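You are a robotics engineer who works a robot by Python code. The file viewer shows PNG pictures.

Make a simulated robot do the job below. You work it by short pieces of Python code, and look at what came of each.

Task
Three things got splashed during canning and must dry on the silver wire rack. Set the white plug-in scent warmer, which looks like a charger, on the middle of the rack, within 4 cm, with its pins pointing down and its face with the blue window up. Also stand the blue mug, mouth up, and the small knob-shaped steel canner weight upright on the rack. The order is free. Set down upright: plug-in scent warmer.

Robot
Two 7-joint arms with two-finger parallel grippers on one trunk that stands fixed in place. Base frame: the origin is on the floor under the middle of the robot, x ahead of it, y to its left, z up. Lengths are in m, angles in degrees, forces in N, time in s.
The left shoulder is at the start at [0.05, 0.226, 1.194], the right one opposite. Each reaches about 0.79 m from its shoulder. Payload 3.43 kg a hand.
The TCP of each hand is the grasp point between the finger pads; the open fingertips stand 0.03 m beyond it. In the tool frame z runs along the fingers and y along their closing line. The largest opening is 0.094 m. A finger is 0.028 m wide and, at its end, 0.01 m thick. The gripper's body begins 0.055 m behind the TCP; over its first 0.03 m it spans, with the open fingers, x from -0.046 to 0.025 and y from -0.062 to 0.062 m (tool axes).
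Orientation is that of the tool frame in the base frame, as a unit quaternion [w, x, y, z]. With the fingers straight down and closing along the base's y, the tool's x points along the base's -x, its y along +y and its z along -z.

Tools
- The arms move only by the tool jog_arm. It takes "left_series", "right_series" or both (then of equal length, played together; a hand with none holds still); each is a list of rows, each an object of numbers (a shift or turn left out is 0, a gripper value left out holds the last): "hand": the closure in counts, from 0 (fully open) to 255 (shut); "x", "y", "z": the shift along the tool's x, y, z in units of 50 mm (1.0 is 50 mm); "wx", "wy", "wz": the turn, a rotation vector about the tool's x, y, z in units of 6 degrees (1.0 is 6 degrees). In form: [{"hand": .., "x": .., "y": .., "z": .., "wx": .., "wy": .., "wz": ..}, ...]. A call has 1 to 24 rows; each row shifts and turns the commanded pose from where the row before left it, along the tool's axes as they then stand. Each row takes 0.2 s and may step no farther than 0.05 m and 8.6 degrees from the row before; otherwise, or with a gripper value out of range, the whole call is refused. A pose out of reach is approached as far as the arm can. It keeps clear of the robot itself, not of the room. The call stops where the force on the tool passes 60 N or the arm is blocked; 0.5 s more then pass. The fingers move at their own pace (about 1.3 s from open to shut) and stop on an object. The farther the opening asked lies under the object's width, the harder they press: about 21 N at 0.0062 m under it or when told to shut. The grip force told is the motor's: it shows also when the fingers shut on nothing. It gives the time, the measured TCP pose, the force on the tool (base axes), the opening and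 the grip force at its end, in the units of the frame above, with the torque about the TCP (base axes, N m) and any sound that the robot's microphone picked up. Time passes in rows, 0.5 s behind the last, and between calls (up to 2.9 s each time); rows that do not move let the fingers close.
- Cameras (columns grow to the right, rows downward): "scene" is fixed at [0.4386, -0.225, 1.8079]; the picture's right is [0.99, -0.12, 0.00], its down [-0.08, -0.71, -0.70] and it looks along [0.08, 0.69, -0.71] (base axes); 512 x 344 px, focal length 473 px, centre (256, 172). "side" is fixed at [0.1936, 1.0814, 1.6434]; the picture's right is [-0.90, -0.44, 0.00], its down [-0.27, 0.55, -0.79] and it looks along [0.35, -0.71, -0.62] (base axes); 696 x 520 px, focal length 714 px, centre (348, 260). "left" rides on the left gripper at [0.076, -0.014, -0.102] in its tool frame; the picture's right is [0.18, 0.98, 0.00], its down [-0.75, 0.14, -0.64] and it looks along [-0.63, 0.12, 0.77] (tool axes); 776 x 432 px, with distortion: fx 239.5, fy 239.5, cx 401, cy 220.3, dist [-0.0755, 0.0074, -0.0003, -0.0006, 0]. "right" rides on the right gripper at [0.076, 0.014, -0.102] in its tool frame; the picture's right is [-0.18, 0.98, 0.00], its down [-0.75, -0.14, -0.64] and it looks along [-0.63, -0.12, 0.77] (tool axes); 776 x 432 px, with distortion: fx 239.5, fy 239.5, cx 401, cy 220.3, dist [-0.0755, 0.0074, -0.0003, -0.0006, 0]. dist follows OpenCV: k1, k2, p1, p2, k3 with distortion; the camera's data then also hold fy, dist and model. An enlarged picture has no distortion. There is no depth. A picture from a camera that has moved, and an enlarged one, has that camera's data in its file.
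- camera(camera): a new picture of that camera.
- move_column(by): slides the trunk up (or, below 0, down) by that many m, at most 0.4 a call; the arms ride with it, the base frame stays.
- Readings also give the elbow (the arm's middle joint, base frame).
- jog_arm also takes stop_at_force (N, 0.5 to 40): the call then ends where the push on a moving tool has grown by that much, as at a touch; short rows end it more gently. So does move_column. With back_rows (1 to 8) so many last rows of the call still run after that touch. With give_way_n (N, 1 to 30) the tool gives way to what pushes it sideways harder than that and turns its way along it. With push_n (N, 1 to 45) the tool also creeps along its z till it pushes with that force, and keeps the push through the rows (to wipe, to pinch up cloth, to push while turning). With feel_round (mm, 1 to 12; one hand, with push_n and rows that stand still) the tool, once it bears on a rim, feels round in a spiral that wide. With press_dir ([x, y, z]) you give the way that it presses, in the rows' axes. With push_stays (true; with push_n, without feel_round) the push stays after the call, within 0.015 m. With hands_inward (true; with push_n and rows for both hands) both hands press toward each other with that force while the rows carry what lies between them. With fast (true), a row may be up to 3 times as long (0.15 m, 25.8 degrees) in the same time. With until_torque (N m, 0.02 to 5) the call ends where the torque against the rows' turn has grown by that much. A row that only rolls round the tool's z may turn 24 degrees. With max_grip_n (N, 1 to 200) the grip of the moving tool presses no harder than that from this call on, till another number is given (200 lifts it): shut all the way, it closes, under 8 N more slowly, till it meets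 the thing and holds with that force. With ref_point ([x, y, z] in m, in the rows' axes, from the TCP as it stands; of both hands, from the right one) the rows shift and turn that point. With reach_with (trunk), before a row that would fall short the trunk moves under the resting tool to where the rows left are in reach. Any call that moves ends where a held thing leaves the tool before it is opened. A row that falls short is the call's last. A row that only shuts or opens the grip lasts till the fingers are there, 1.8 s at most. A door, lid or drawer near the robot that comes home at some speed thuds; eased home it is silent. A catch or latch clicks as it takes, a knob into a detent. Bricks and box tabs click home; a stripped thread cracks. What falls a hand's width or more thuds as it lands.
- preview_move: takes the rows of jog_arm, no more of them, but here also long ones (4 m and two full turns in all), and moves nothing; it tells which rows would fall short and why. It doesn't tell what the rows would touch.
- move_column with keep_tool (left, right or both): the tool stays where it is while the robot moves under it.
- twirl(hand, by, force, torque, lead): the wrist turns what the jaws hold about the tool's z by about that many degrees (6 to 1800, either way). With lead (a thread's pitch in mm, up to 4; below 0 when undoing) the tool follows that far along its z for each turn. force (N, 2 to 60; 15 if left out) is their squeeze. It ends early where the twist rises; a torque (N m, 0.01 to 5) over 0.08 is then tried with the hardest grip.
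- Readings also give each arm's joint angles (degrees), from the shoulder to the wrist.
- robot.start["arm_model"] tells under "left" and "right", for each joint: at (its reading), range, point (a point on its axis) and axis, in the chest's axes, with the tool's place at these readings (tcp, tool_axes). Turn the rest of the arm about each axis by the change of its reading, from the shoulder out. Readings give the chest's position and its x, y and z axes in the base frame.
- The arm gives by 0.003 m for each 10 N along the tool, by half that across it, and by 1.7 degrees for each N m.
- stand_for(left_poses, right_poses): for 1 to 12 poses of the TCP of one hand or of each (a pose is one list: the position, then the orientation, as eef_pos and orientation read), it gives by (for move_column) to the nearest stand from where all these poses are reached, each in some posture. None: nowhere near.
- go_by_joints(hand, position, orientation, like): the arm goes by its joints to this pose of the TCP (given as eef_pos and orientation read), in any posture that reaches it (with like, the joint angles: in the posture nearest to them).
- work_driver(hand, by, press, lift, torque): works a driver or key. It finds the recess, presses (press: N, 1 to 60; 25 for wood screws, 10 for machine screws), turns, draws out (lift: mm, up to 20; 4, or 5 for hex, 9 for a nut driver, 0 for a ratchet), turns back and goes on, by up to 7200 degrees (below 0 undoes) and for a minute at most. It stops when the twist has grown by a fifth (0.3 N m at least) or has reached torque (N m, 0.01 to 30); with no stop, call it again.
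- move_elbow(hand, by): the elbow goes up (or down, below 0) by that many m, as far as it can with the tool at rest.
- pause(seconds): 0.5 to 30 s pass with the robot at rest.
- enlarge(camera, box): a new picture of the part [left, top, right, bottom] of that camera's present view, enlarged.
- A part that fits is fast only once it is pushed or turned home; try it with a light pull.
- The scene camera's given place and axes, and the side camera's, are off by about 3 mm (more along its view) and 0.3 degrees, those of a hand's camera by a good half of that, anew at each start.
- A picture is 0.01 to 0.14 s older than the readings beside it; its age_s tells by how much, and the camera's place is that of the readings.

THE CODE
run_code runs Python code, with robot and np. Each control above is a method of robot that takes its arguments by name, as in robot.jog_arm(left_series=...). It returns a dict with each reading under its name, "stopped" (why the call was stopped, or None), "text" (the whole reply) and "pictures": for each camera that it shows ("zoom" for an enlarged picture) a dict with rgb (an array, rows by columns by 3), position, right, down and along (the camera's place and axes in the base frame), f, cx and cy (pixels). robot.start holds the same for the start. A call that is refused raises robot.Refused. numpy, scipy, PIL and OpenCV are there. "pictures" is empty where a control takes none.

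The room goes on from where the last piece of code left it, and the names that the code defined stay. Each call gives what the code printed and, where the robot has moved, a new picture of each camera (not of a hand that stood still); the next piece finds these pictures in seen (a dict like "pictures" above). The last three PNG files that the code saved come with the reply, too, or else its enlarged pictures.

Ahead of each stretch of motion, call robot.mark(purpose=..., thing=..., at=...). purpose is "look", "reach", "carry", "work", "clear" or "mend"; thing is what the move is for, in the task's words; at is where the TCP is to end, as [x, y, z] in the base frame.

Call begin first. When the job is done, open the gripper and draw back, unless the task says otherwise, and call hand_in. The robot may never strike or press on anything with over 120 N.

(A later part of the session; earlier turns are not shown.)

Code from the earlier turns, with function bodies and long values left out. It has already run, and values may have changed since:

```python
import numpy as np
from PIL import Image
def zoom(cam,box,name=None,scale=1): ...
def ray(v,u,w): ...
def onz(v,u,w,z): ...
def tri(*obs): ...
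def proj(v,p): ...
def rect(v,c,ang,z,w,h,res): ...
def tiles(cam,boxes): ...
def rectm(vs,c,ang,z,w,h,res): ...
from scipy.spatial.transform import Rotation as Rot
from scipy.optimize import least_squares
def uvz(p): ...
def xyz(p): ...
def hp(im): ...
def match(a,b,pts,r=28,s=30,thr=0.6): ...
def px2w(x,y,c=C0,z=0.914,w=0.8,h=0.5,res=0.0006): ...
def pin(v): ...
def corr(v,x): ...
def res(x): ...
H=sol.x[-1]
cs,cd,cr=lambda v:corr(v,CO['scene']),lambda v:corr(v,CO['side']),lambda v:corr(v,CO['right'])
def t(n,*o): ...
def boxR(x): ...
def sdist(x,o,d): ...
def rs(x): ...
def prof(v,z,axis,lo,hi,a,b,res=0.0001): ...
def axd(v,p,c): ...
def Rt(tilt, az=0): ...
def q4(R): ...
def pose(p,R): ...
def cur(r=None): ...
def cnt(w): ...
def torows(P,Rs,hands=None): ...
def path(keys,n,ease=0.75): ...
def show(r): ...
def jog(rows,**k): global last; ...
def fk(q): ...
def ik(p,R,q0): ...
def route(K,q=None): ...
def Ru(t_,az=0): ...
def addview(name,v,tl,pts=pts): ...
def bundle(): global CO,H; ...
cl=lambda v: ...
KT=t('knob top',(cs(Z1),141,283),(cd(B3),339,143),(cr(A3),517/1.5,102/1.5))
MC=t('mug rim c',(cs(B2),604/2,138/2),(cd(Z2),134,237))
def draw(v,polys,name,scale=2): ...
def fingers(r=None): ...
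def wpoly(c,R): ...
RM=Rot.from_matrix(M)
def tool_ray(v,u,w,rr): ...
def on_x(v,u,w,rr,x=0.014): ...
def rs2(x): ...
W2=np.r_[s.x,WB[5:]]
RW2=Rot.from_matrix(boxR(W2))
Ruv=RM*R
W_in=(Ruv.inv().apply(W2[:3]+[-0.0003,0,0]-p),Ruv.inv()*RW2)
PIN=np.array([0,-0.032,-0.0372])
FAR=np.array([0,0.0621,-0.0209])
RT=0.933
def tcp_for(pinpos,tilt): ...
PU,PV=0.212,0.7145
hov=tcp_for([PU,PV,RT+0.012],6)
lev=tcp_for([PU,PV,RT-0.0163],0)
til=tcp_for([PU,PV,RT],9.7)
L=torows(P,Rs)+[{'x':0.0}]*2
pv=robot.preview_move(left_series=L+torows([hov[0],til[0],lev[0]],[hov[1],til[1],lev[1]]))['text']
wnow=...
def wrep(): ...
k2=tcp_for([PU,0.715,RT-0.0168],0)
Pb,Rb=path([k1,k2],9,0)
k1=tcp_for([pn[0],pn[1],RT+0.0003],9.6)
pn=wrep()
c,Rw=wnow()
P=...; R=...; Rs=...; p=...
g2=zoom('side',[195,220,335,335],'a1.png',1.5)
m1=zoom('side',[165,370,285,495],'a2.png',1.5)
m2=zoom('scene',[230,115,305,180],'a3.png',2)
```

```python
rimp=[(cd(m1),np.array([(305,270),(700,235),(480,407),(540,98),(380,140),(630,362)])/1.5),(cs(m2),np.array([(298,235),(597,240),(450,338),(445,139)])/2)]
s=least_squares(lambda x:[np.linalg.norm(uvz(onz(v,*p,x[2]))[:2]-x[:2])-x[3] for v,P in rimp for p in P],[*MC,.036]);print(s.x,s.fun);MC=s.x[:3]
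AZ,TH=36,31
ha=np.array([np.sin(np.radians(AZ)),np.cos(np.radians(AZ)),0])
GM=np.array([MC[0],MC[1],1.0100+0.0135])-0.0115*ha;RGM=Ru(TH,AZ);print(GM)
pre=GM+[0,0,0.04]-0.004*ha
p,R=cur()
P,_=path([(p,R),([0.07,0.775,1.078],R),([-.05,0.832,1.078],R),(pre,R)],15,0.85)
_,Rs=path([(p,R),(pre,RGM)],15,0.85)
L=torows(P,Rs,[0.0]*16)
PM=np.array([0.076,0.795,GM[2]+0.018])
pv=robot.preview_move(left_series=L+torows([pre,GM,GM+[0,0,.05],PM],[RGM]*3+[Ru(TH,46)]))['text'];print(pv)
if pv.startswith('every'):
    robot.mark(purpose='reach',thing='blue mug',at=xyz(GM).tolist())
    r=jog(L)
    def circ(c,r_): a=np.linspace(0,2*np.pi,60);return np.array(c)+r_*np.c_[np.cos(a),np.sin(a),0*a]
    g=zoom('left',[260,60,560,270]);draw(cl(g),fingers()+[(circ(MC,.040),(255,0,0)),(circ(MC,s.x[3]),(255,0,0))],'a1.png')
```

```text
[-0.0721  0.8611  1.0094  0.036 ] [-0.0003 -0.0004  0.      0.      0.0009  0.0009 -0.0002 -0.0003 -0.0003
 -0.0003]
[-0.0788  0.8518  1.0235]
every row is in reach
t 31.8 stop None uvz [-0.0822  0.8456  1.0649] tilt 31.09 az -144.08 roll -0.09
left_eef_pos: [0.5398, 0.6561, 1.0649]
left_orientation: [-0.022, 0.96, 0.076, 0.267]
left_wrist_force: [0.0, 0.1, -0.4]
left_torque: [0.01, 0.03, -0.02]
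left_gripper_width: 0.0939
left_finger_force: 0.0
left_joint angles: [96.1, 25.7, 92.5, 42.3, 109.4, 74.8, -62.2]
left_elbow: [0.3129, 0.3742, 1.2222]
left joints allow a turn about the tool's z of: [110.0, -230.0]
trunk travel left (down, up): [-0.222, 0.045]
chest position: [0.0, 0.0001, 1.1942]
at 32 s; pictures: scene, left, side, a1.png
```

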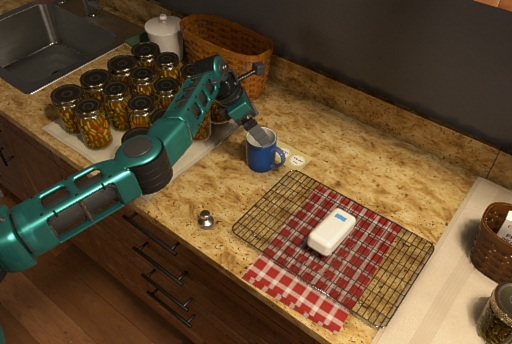

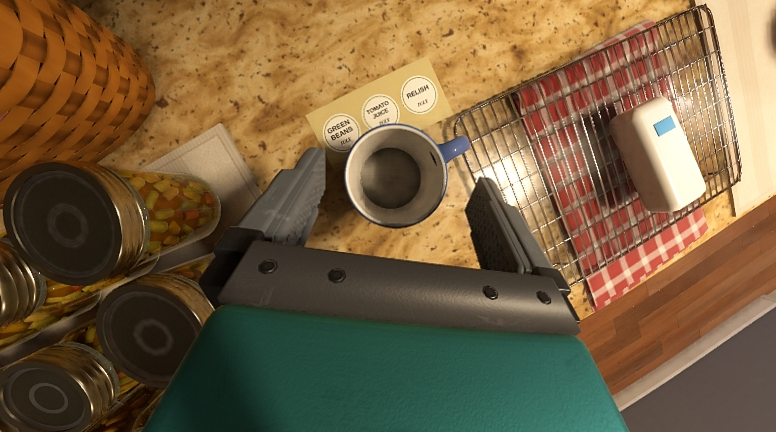

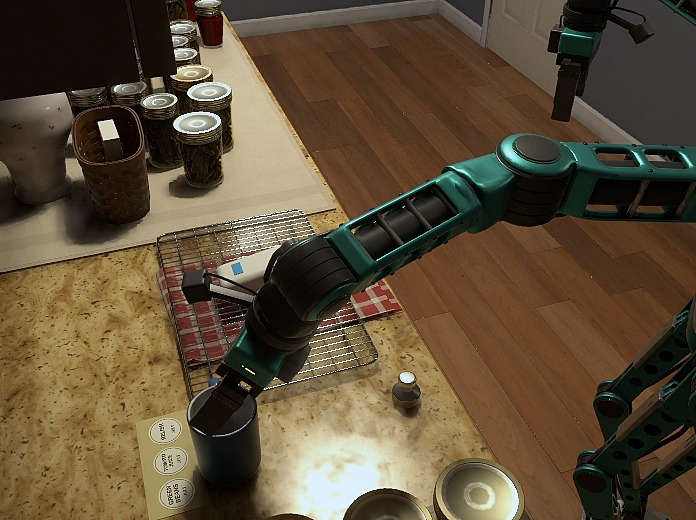

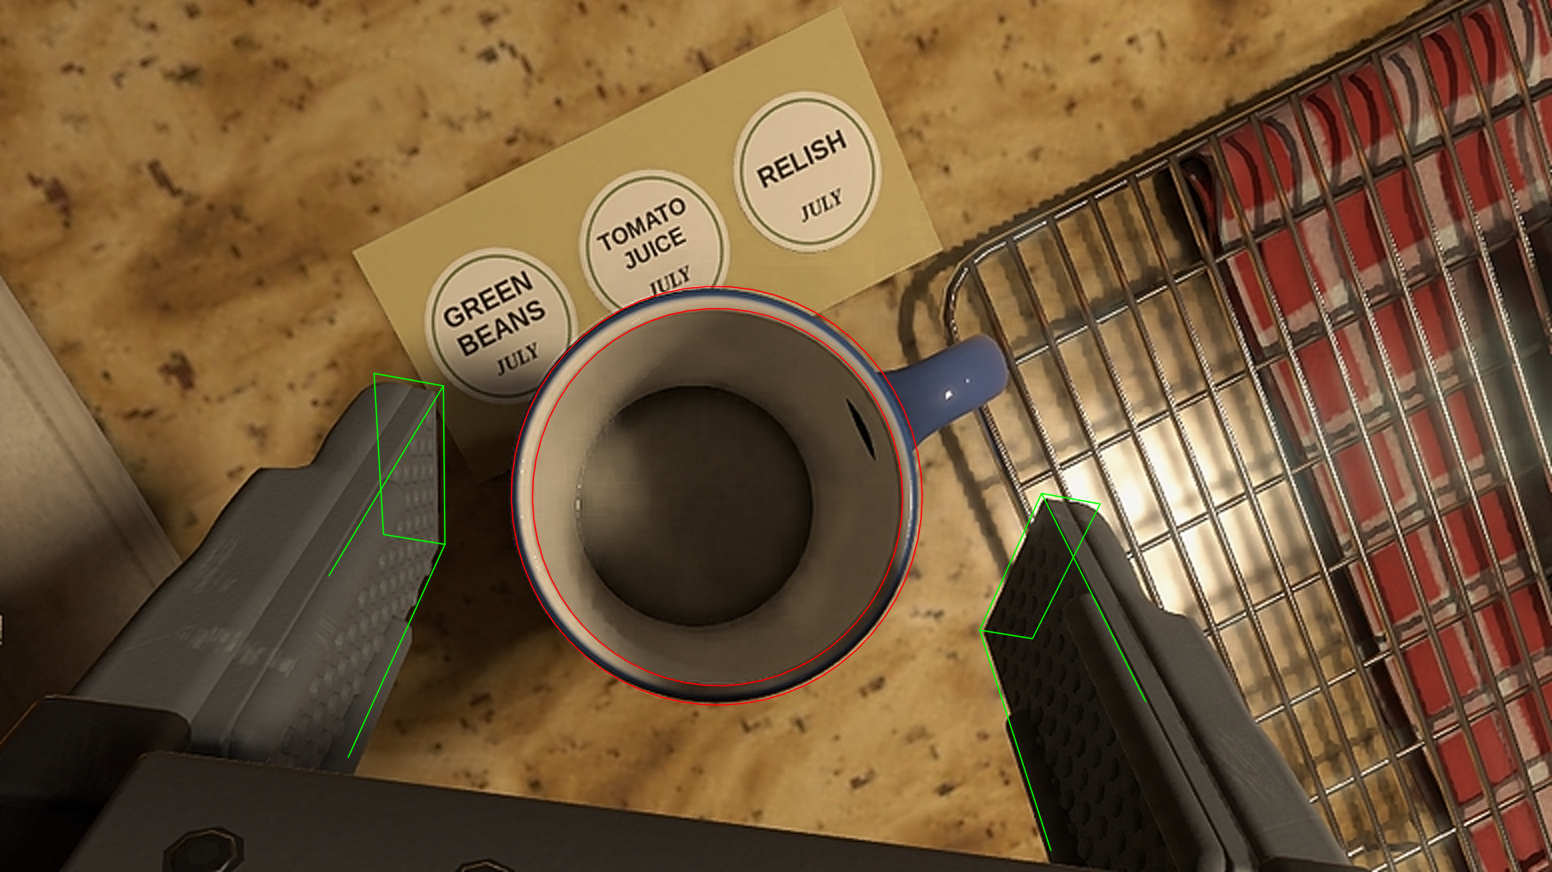

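```python
MC=np.array([-0.0725,0.8611,1.0095])
GM=np.array([MC[0],MC[1],1.020])-0.0125*ha;print(GM)
P,Rs=path([cur(),(GM,RGM)],7)
r=jog(torows(P,Rs)+[{'x':0.0},{'hand':255}])
g=zoom('left',[260,60,560,270]);draw(cl(g),[(circ(MC,.040),(255,0,0))],'a1.png')
m2=zoom('scene',[220,105,305,180],'a2.png',2)
```

```text
[-0.0798  0.851   1.02  ]
t 34.5 stop None uvz [-0.0799  0.8518  1.0198] tilt 30.46 az -144.23 roll 0.14
left_eef_pos: [0.5458, 0.6588, 1.0198]
left_orientation: [-0.02, 0.962, 0.078, 0.262]
left_wrist_force: [1.7, 0.2, 1.3]
left_mean force: [0.44, 0.32, 0.2]
left_torque: [-0.01, 0.0, 0.02]
left_gripper_width: 0.0786
left_finger_force: 20.8
left_joint angles: [91.0, 28.0, 95.6, 37.3, 111.1, 70.8, -61.0]
left_elbow: [0.3115, 0.3857, 1.1975]
left joints allow a turn about the tool's z of: [110.0, -230.0]
trunk travel left (down, up): [-0.222, 0.045]
chest position: [0.0001, -0.0, 1.1942]
at 35 s; pictures: scene, left, side, a1.png, a2.png
```

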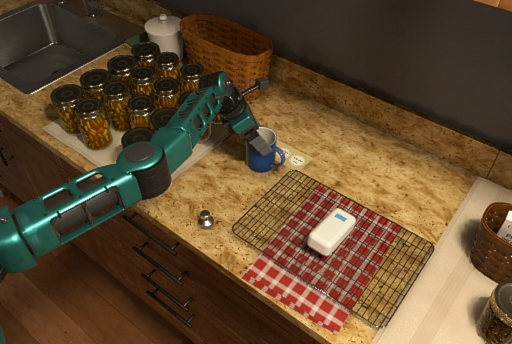

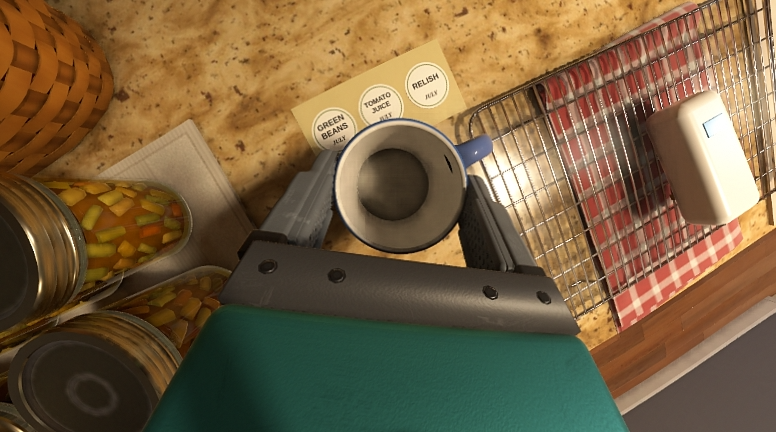

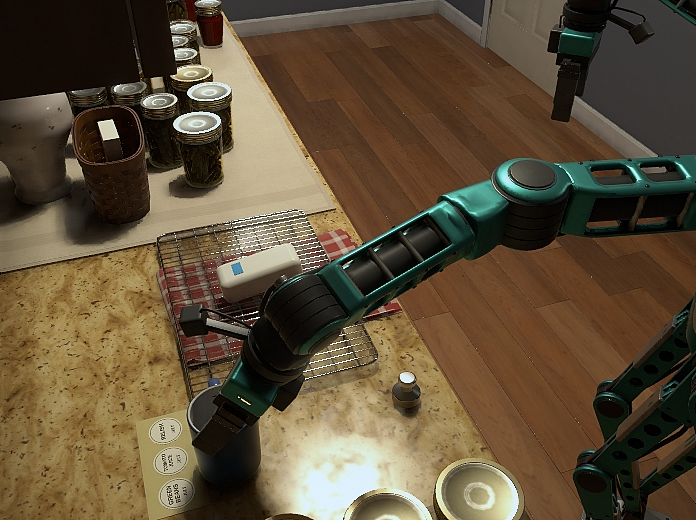

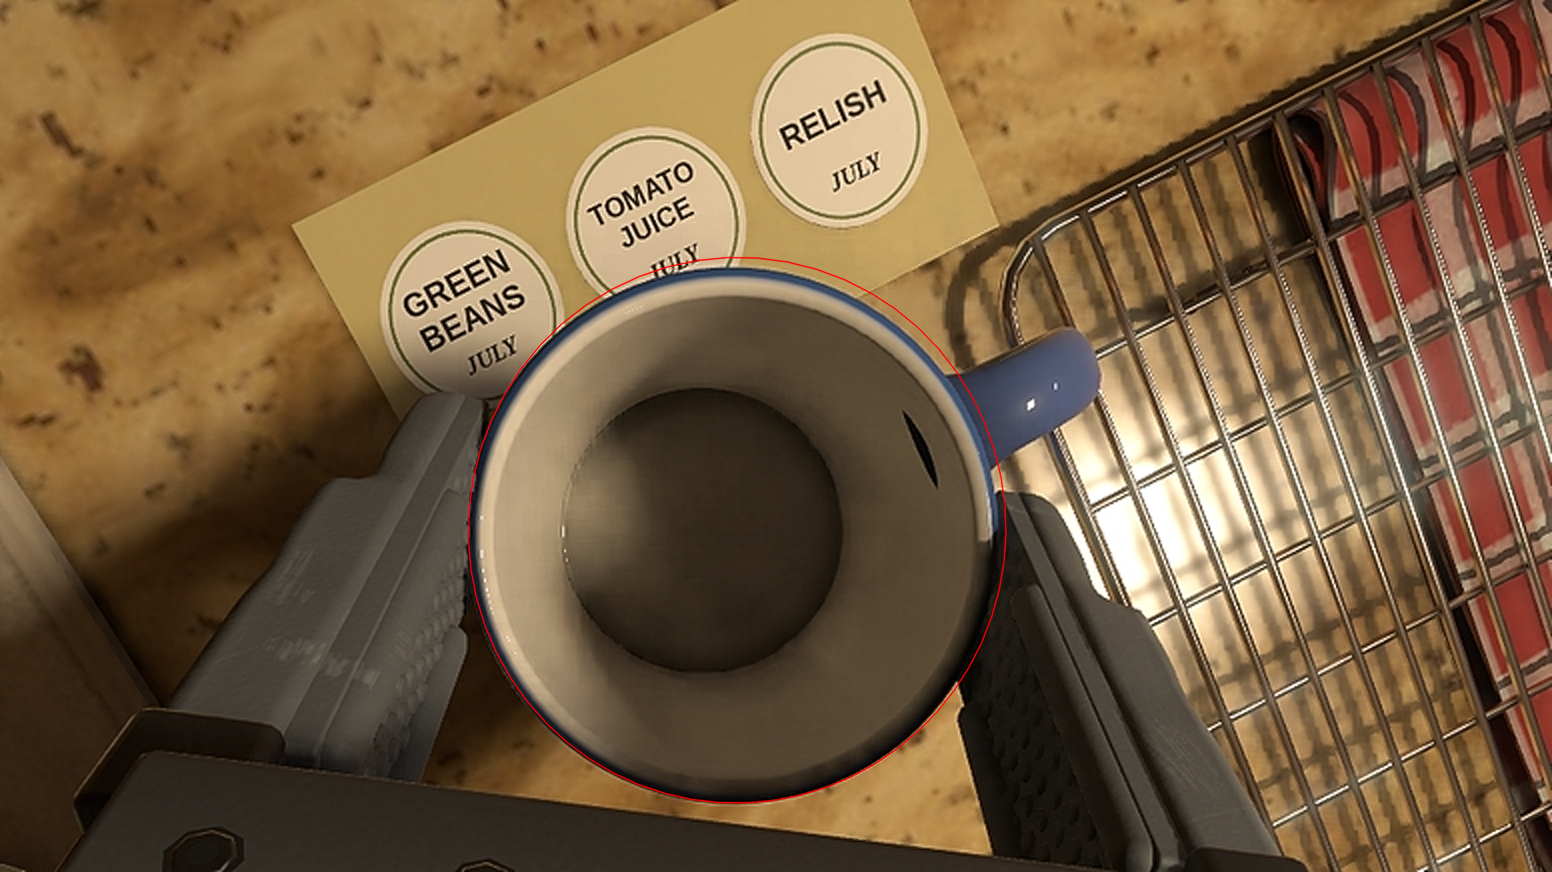

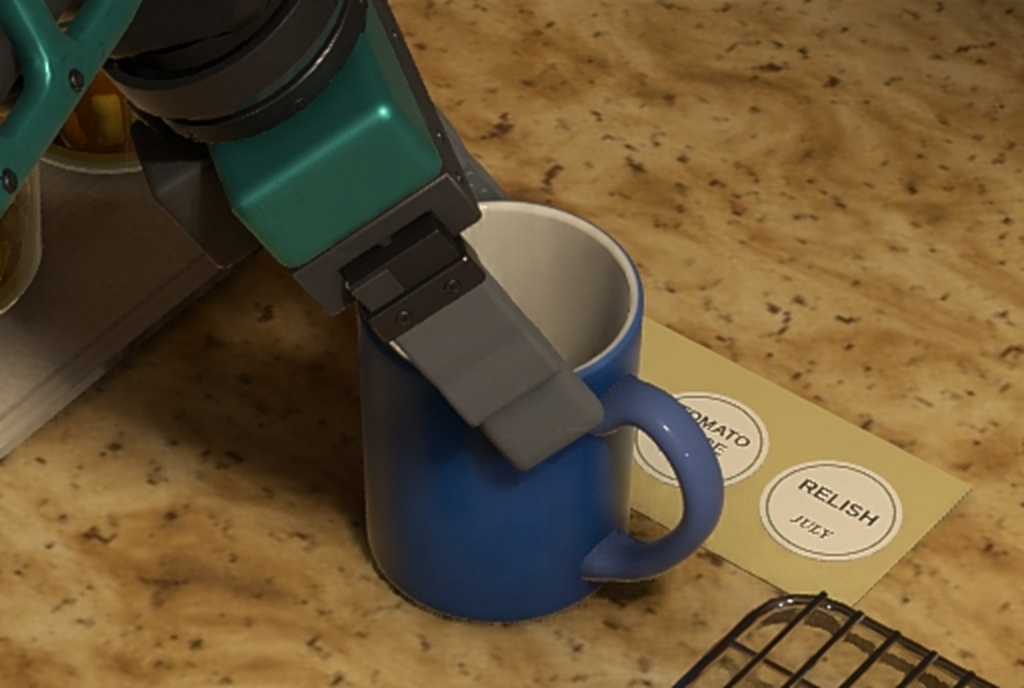

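```python
pg,Rg=cur();g0=seen['left']['rgb'].copy()
RPM=Rot.from_euler('z',-10,degrees=True)*Rg
PM=np.array([0.076,0.80,pg[2]+0.018])
robot.mark(purpose='carry',thing='blue mug',at=xyz(PM).tolist())
P,Rs=path([(pg,Rg),(pg+[0.002,-0.004,0.02],Rg)],5)
r=jog(torows(P,Rs)+[{'x':0.0}]*2)
g1=robot.camera(camera='left')['pictures']['left']['rgb']
Image.fromarray(np.hstack([g0[100:270,300:510],g1[100:270,300:510]])).resize((1470,595),Image.LANCZOS).save('a1.png')
```

```text
t 36.3 stop None uvz [-0.08    0.8482  1.0401] tilt 30.70 az -144.21 roll 0.27
left_eef_pos: [0.5432, 0.6564, 1.0401]
left_orientation: [-0.019, 0.961, 0.078, 0.264]
left_wrist_force: [0.1, -0.3, -2.8]
left_mean force: [-0.07, -0.18, -3.05]
left_torque: [0.0, 0.05, 0.01]
left_gripper_width: 0.0786
left_finger_force: 20.9
left_joint angles: [93.6, 26.5, 94.3, 40.2, 110.2, 72.9, -61.7]
left_elbow: [0.3139, 0.3786, 1.2094]
left joints allow a turn about the tool's z of: [110.0, -230.0]
trunk travel left (down, up): [-0.222, 0.045]
chest position: [0.0002, 0.0003, 1.1942]
at 36 s; pictures: scene, left, side, a1.png
```

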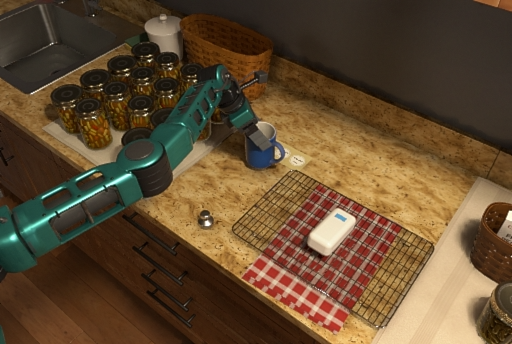

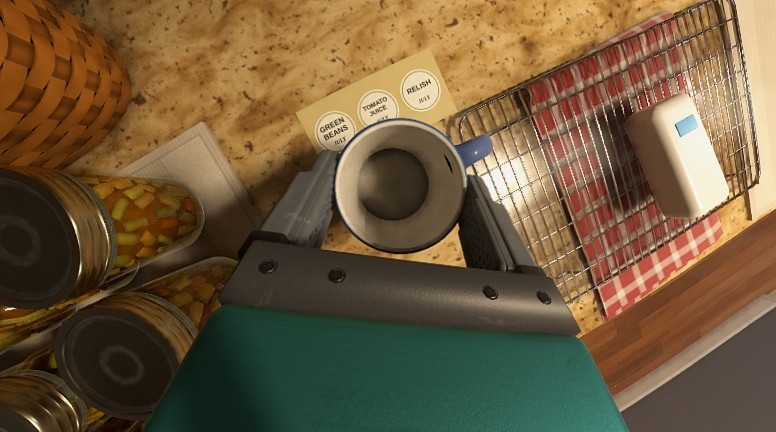

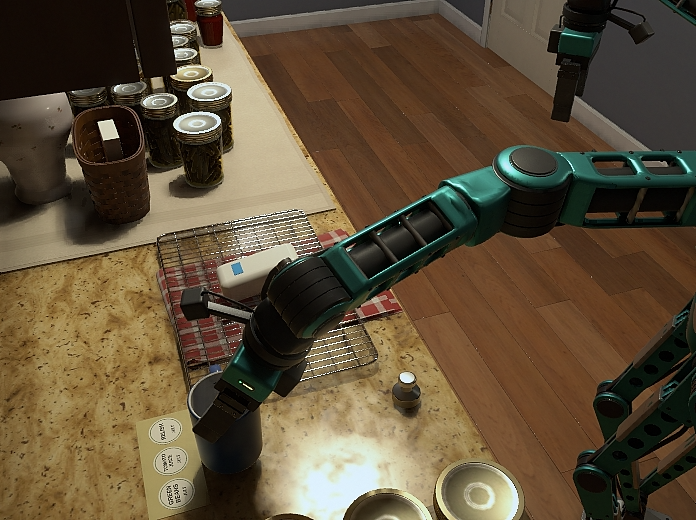

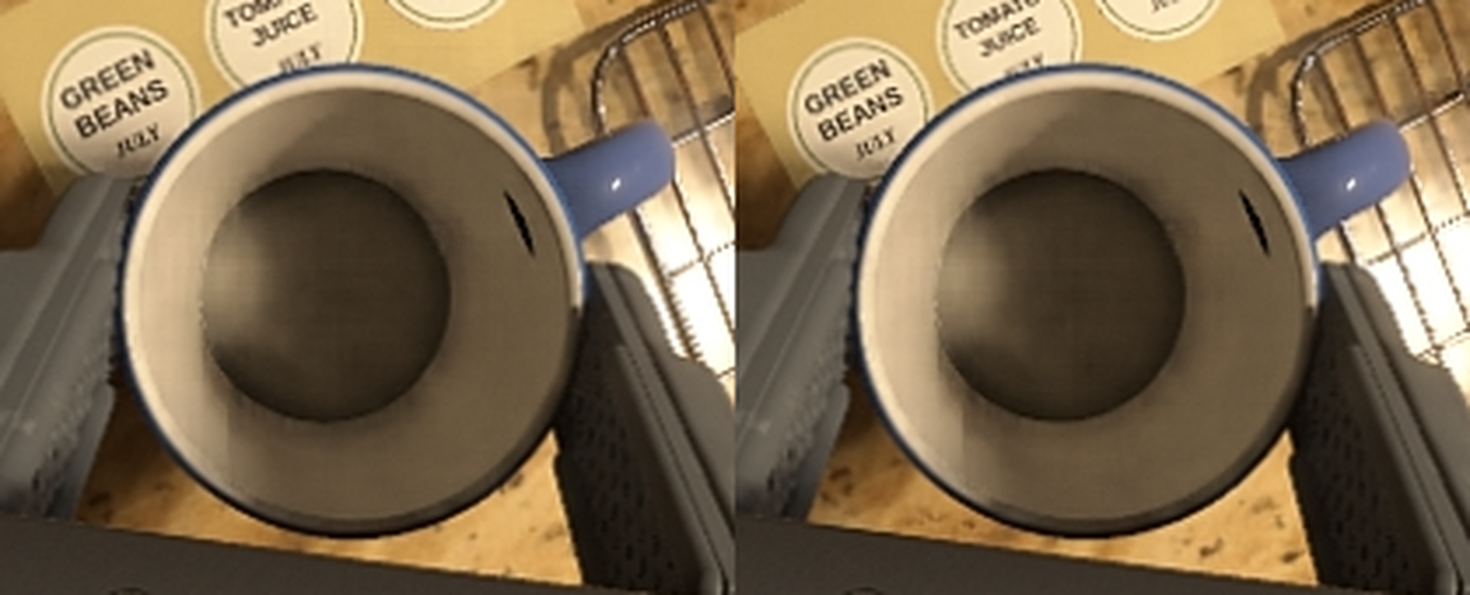

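```python
p,R=cur()
P,_=path([(p,R),(p+[0.018,-0.008,0.018],R),([0.04,0.81,1.06],R),(PM+[0,0,0.009],R)],12,0.9)
_,Rs=path([(p,R),(PM,RPM)],12,0.9)
r=jog(torows(P,Rs))
if r['stopped'] is None:
    P,Rs=path([cur(),(PM+[0,0,-0.004],RPM)],8,0)
    r=jog(torows(P,Rs)+[{'x':0.0}]*2,stop_at_force=3.5)
m1=zoom('side',[185,270,335,400],'a2.png',1.5)
```

```text
t 38.9 stop None uvz [0.0776 0.8002 1.0451] tilt 30.38 az -134.31 roll -0.07
left_eef_pos: [0.6207, 0.5109, 1.0451]
left_orientation: [0.001, 0.965, -0.006, 0.262]
left_wrist_force: [0.2, -0.9, -3.6]
left_torque: [0.04, 0.01, 0.01]
left_gripper_width: 0.0786
left_finger_force: 20.9
left_joint angles: [94.2, 5.4, 94.6, 52.4, 110.2, 73.2, -62.5]
left_elbow: [0.3487, 0.2742, 1.2138]
left joints allow a turn about the tool's z of: [110.0, -230.0]
trunk travel left (down, up): [-0.222, 0.045]
chest position: [0.0003, 0.0001, 1.1942]
t 41.1 stop stopped in row 8 (left hand): the force on the tool changed by as much as was asked; the commanded pose now lies on the row's line, as far along as the tool got uvz [0.0757 0.7998 1.0377] tilt 30.38 az -134.31 roll -0.07
left_eef_pos: [0.6191, 0.512, 1.0377]
left_orientation: [0.001, 0.965, -0.006, 0.262]
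left_wrist_force: [0.2, 0.1, -1.4]
left_torque: [-0.02, 0.01, 0.0]
left_gripper_width: 0.0786
left_finger_force: 21.7
left_joint angles: [93.6, 5.5, 95.1, 52.6, 110.7, 72.7, -63.1]
left_elbow: [0.3489, 0.2734, 1.2116]
left joints allow a turn about the tool's z of: [110.0, -230.0]
trunk travel left (down, up): [-0.222, 0.045]
chest position: [0.0002, 0.0001, 1.1942]
stopped in row 8 (left hand): the force on the tool changed by as much as was asked; the commanded pose now lies on the row's line, as far along as the tool got
at 41 s; pictures: scene, left, side, a2.png
```

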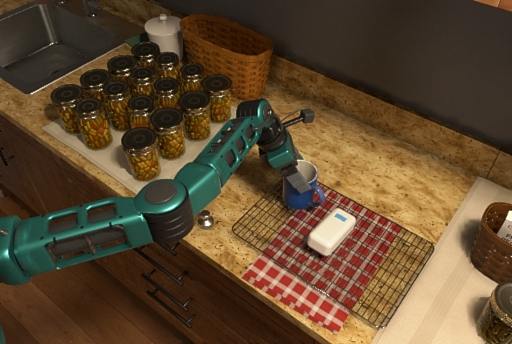

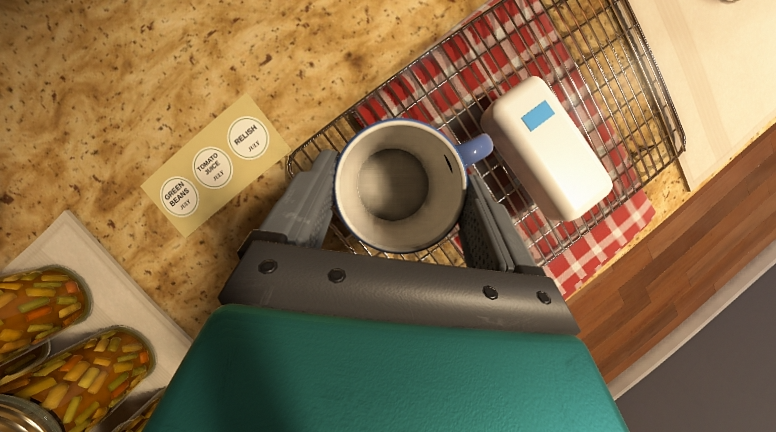

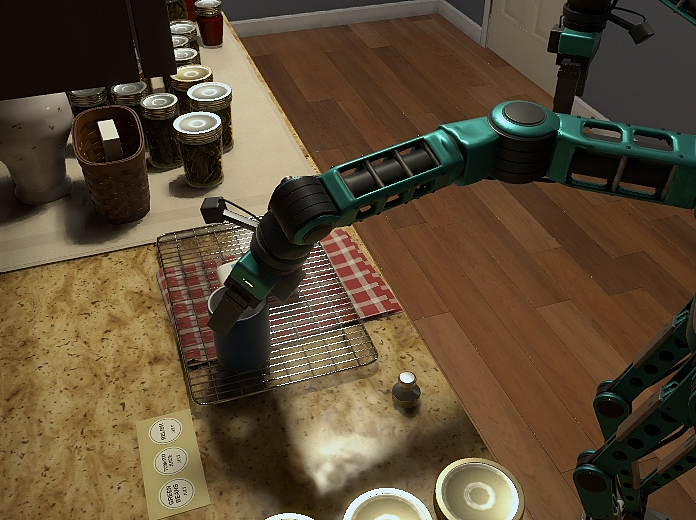

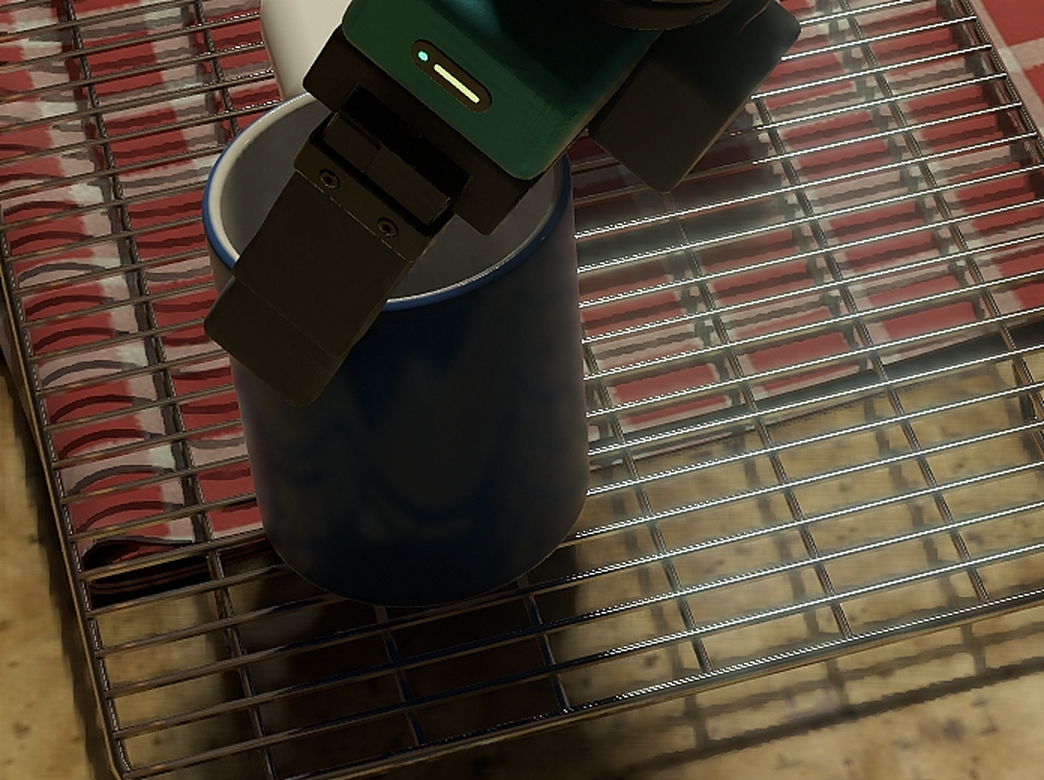

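```python
p,R=cur();up=p+[-0.012,-0.012,0.04]
GK=np.array([KT[0],KT[1],0.9665]);RK=Ru(0,25)
pre=GK+[0,0,0.04]
P,_=path([(p,R),(up,R),([0.01,0.715,1.082],R),([-.044,0.63,1.04],R),(pre,R)],18,0.85)
_,Rs=path([(p,R),(pre,RK)],15,0.8);Rs=[R]*3+Rs
L=[{'hand':0}]+torows(P,Rs,[0.0]*8+[cnt(0.052)]*11)
PK=np.array([0.087,0.69,GK[2]+0.018]);RPK=Ru(0,35)
pv=robot.preview_move(left_series=L+torows([pre,GK,GK+[0,0,.05],PK,PK+[-.05,-.06,.14]],[RK]*3+[RPK]*2))['text'];print(pv);print(P)
if pv.startswith('every'):
    robot.mark(purpose='clear',thing='blue mug',at=xyz(up).tolist())
    Pa,Ra=path([(p,R),(up,R)],4,0.5)
    r=jog([{'hand':0}]+torows(Pa,Ra))
    robot.mark(purpose='reach',thing='steel canner weight',at=xyz(GK).tolist())
    p,R=cur()
    P,_=path([(p,R),([0.01,0.715,1.08],R),([-.044,0.63,1.04],R),(pre,R)],13,0.8)
    _,Rs=path([(p,R),(pre,RK)],13,0.8)
    r=jog(torows(P,Rs,[0.0]*4+[cnt(0.052)]*10))
    g=zoom('left',[290,110,520,270]);draw(cl(g),fingers()+[(circ(KT-[0,0,.002],.012),(255,0,0)),(circ([*KT[:2],H],.0188),(255,0,0))],'a1.png')
    g2=zoom('side',[350,300,470,420]);draw(cd(g2),fingers()+[(circ(KT-[0,0,.002],.012),(255,0,0))],'a2.png')
```

```text
every row is in reach
[[ 0.0757  0.7998  1.0377]
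 [ 0.0749  0.7992  1.0431]
 [ 0.0731  0.7977  1.0534]
 [ 0.07    0.7945  1.0665]
 [ 0.0653  0.7895  1.0767]
 [ 0.0582  0.7814  1.0789]
 [ 0.0476  0.7677  1.0803]
 [ 0.0342  0.7494  1.0813]
 [ 0.0199  0.7294  1.0819]
 [ 0.0071  0.7108  1.0819]
 [-0.0056  0.6916  1.0785]
 [-0.0182  0.6721  1.0715]
 [-0.0292  0.6546  1.0622]
 [-0.0377  0.6408  1.0521]
 [-0.0431  0.6316  1.0422]
 [-0.0462  0.6261  1.0319]
 [-0.048   0.6227  1.0204]
 [-0.049   0.6208  1.0113]
 [-0.0493  0.62    1.0065]]
t 42.9 stop None uvz [0.0645 0.7877 1.0786] tilt 30.49 az -134.31 roll -0.07
left_eef_pos: [0.6026, 0.5114, 1.0786]
left_orientation: [0.001, 0.965, -0.006, 0.263]
left_wrist_force: [0.3, -0.1, 0.1]
left_torque: [0.0, 0.0, 0.04]
left_gripper_width: 0.0941
left_finger_force: 0.1
left_joint angles: [97.8, 3.0, 93.1, 59.0, 108.9, 77.4, -65.4]
left_elbow: [0.3486, 0.2644, 1.2328]
left joints allow a turn about the tool's z of: [110.0, -240.0]
trunk travel left (down, up): [-0.222, 0.045]
chest position: [0.0001, 0.0001, 1.1942]
t 45.7 stop None uvz [-0.0513  0.6194  1.0074] tilt 0.23 az -155.04 roll 0.23
left_eef_pos: [0.4017, 0.4742, 1.0074]
left_orientation: [0.002, 0.985, 0.174, 0.0]
left_wrist_force: [-0.5, 0.9, -0.4]
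left_torque: [-0.03, 0.0, -0.04]
left_gripper_width: 0.0519
left_finger_force: 0.0
left_joint angles: [90.3, -11.5, 90.1, 95.6, 89.7, 90.2, -64.2]
left_elbow: [0.3525, 0.1854, 1.1984]
left joints allow a turn about the tool's z of: [100.0, -230.0]
trunk travel left (down, up): [-0.222, 0.045]
chest position: [0.0, -0.0, 1.1942]
at 46 s; pictures: scene, left, side, a1.png, a2.png
```

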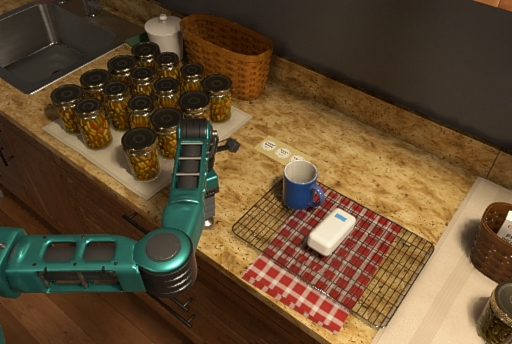

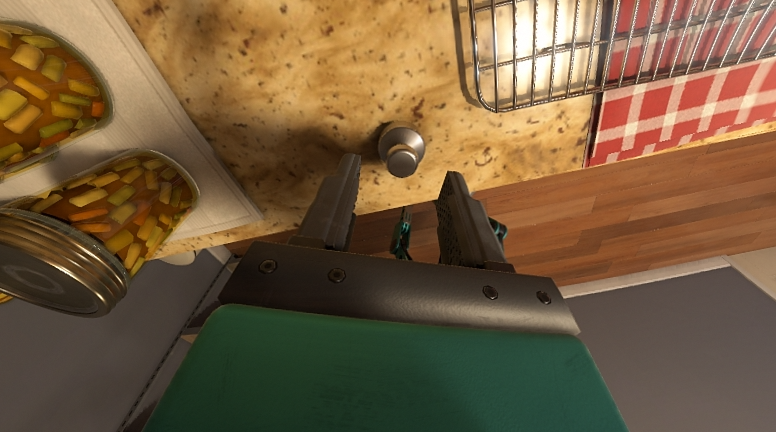

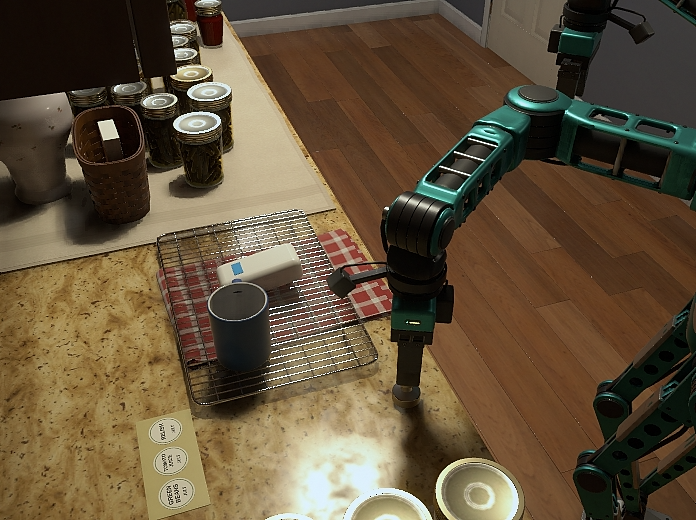

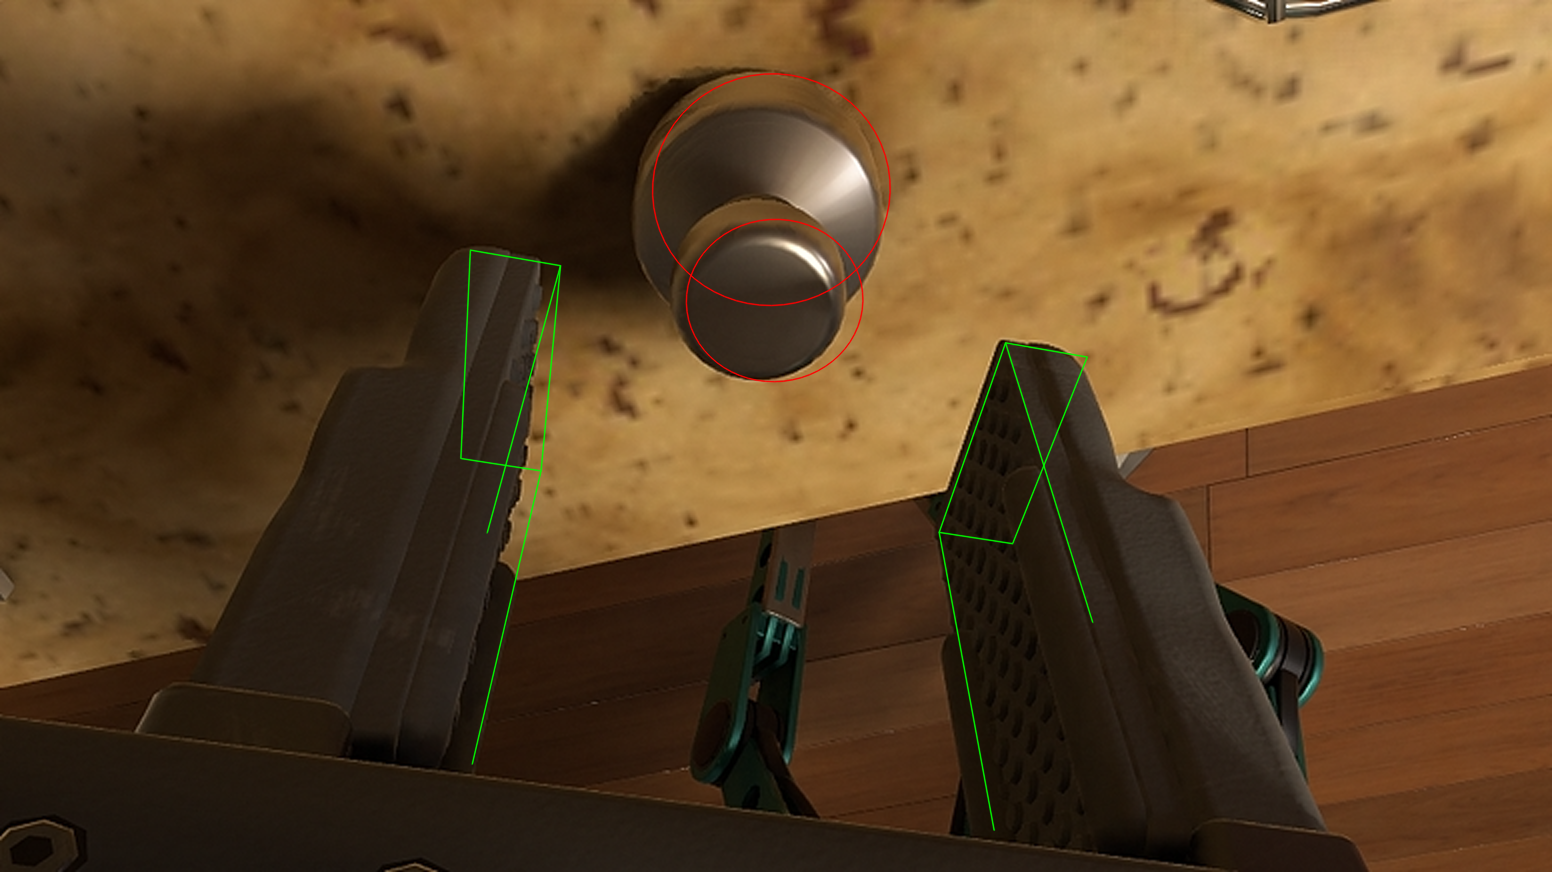

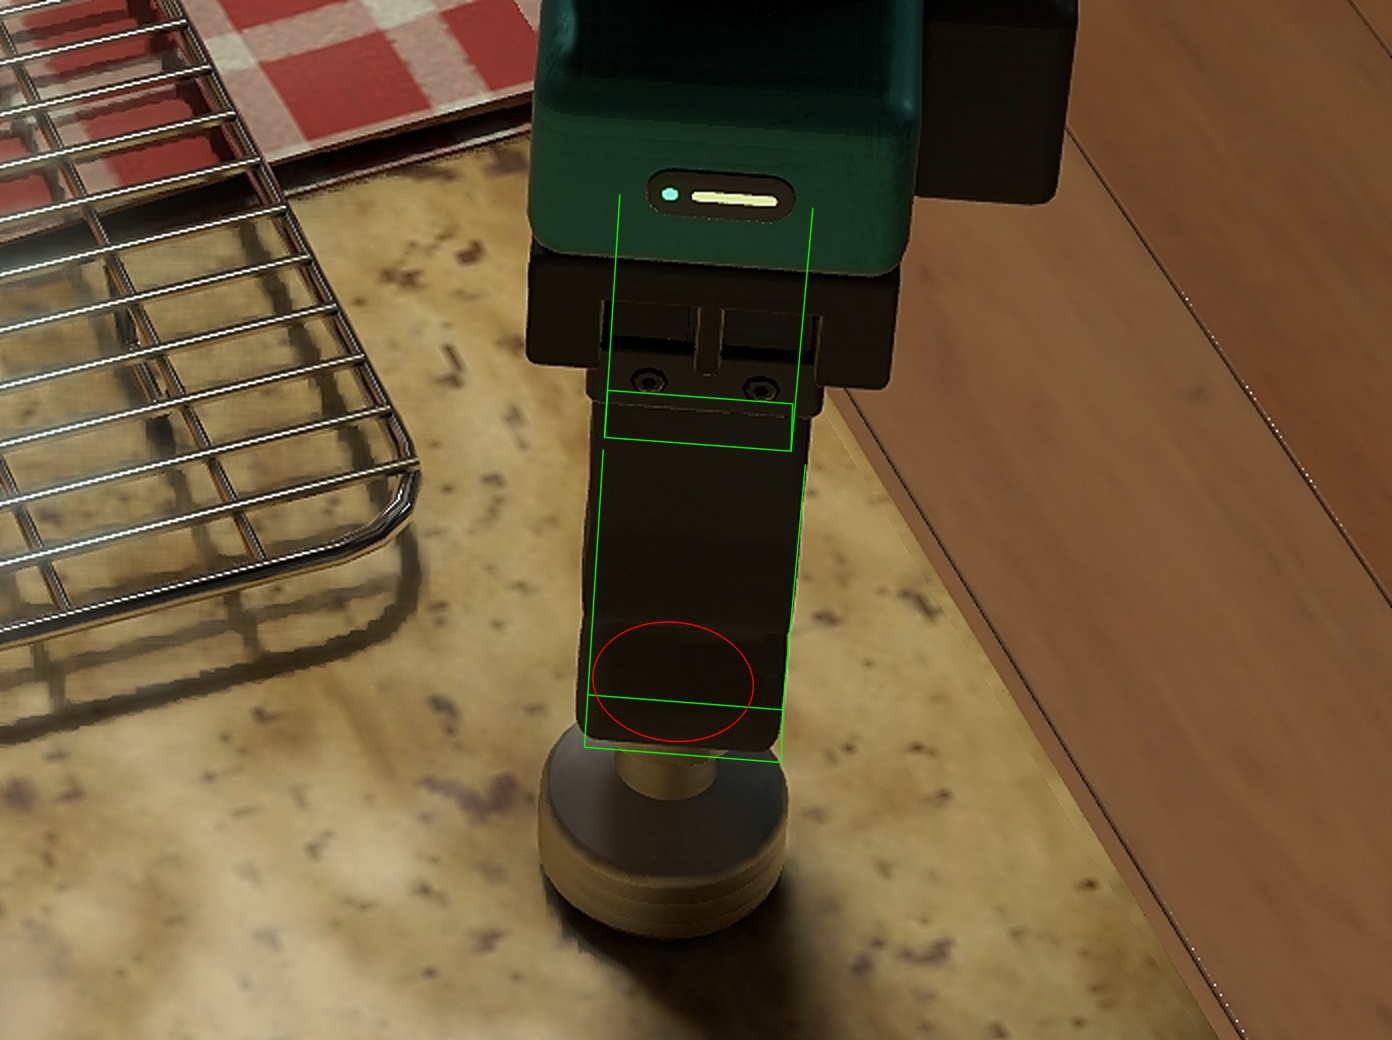

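```python
GK=np.array([KT[0]-0.001,KT[1],0.9675])
P,Rs=path([cur(),(GK,RK)],6)
r=jog(torows(P,Rs,[cnt(0.042)]*7)+[{'x':0.0},{'hand':255}])
g=zoom('left',[290,110,520,270],'a1.png',1.5)
g2=zoom('side',[360,340,460,420],'a2.png',1.2)
```

```text
t 48.1 stop None uvz [-0.0495  0.6198  0.9665] tilt 0.26 az -155.04 roll -0.25
left_eef_pos: [0.4033, 0.4733, 0.9665]
left_orientation: [-0.002, 0.985, 0.174, -0.001]
left_wrist_force: [-0.3, 0.0, 0.1]
left_mean force: [0.15, -0.27, 0.19]
left_torque: [-0.02, -0.03, 0.0]
left_gripper_width: 0.0213
left_finger_force: 21.0
left_joint angles: [86.5, -11.7, 93.0, 95.0, 93.7, 86.4, -63.7]
left_elbow: [0.3487, 0.1885, 1.1709]
left joints allow a turn about the tool's z of: [110.0, -230.0]
trunk travel left (down, up): [-0.222, 0.045]
chest position: [0.0, -0.0, 1.1942]
at 48 s; pictures: scene, left, side, a1.png, a2.png
```

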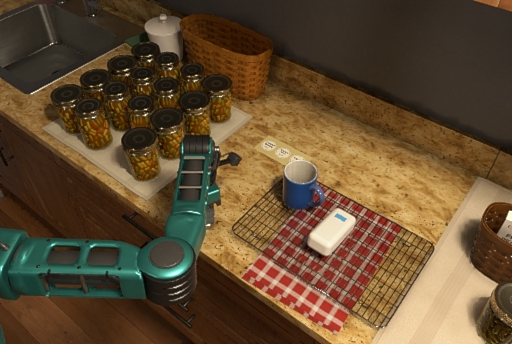

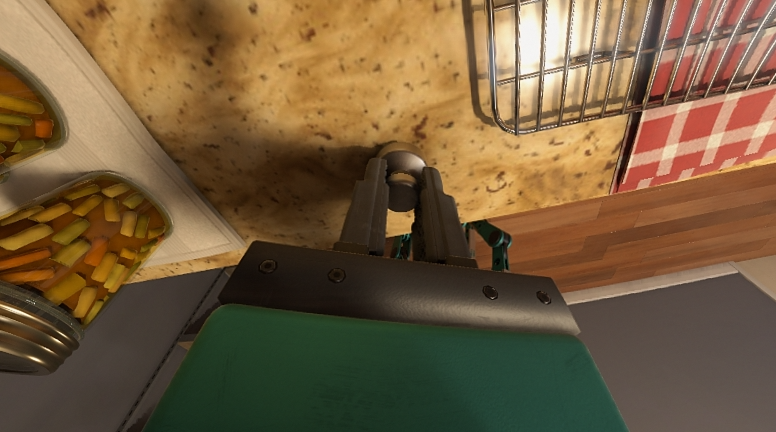

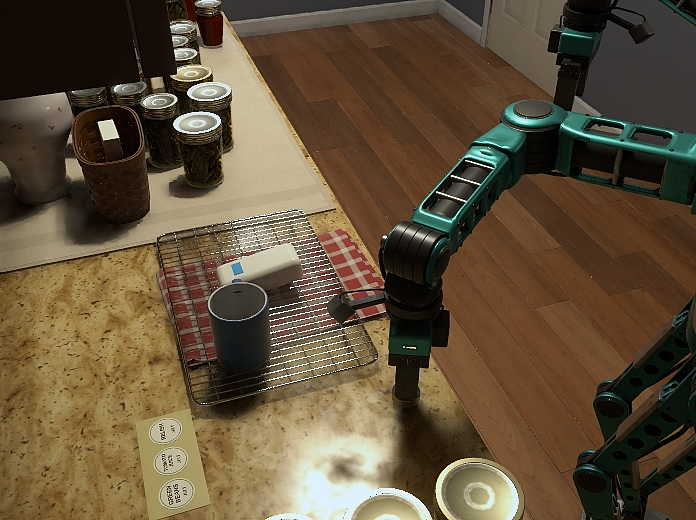

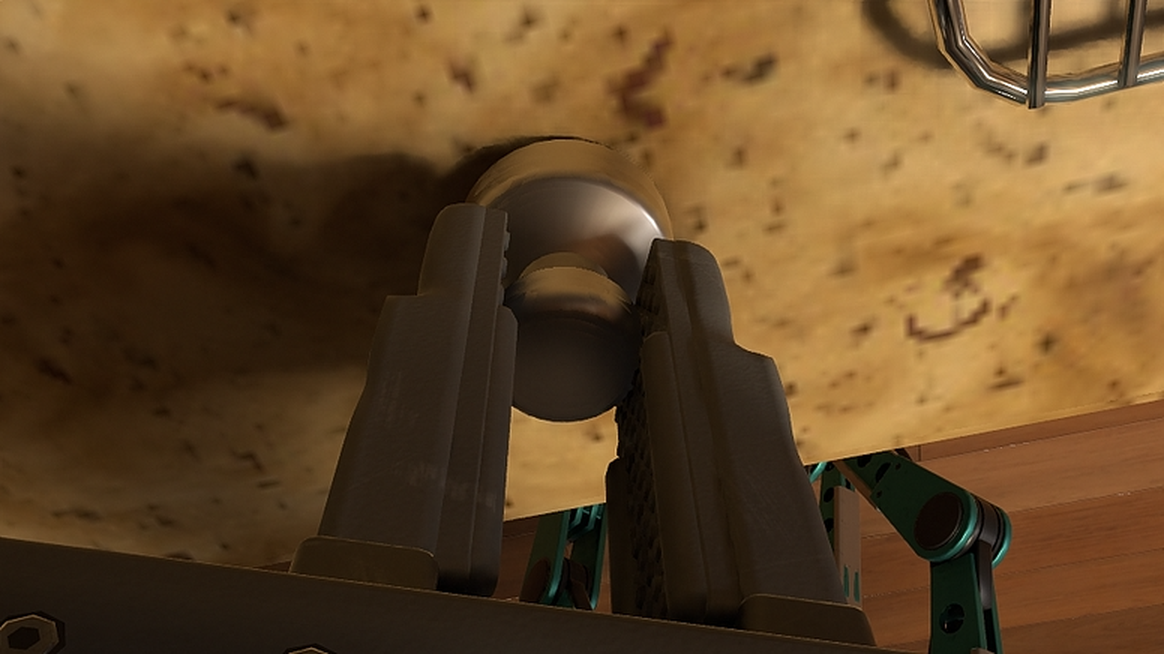

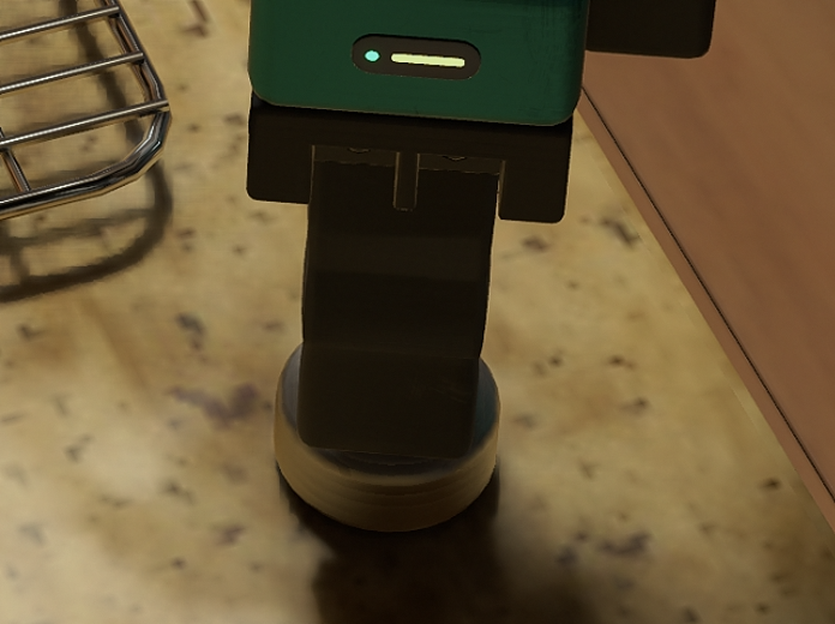

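```python
pg,Rg=cur();PK=np.array([0.087,0.69,pg[2]+0.018]);RPK=Rot.from_euler('z',-8,degrees=True)*Rg
robot.mark(purpose='carry',thing='steel canner weight',at=xyz(PK).tolist())
P,_=path([(pg,Rg),(pg+[0.008,0.007,0.032],Rg),([0.04,0.668,1.008],Rg),(PK+[0,0,0.009],Rg)],13,0.9)
_,Rs=path([(pg,Rg),(PK,RPK)],13,0.9)
r=jog(torows(P,Rs))
if r['stopped'] is None:
    P,Rs=path([cur(),(PK+[0,0,-0.003],RPK)],8,0)
    r=jog(torows(P,Rs)+[{'x':0.0}]*2,stop_at_force=2.5)
m1=zoom('side',[260,280,380,380],'a2.png',1.5)
```

```text
t 51.0 stop None uvz [0.0877 0.692  0.9945] tilt 0.26 az -146.93 roll -0.24
left_eef_pos: [0.5513, 0.4273, 0.9945]
left_orientation: [-0.002, 0.995, 0.104, -0.001]
left_wrist_force: [0.2, 0.8, -0.3]
left_torque: [0.04, 0.02, -0.03]
left_gripper_width: 0.0213
left_finger_force: 21.2
left_joint angles: [88.9, -7.2, 90.2, 59.1, 90.5, 89.1, -39.9]
left_elbow: [0.3533, 0.2084, 1.1921]
left joints allow a turn about the tool's z of: [130.0, -210.0]
trunk travel left (down, up): [-0.222, 0.045]
chest position: [0.0001, 0.0001, 1.1942]
t 53.2 stop stopped in row 8 (left hand): the force on the tool changed by as much as was asked; the commanded pose now lies on the row's line, as far along as the tool got uvz [0.086  0.6883 0.9838] tilt 0.26 az -146.93 roll -0.24
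left_eef_pos: [0.5475, 0.4259, 0.9838]
left_orientation: [-0.002, 0.995, 0.104, -0.001]
left_wrist_force: [-0.3, -0.1, 0.0]
left_torque: [0.02, -0.02, -0.02]
left_gripper_width: 0.0213
left_finger_force: 21.4
left_joint angles: [88.0, -7.9, 90.7, 60.4, 91.0, 88.1, -40.5]
left_elbow: [0.3537, 0.2023, 1.1837]
left joints allow a turn about the tool's z of: [130.0, -210.0]
trunk travel left (down, up): [-0.222, 0.045]
chest position: [-0.0001, -0.0, 1.1942]
stopped in row 8 (left hand): the force on the tool changed by as much as was asked; the commanded pose now lies on the row's line, as far along as the tool got
at 53 s; pictures: scene, left, side, a2.png
```

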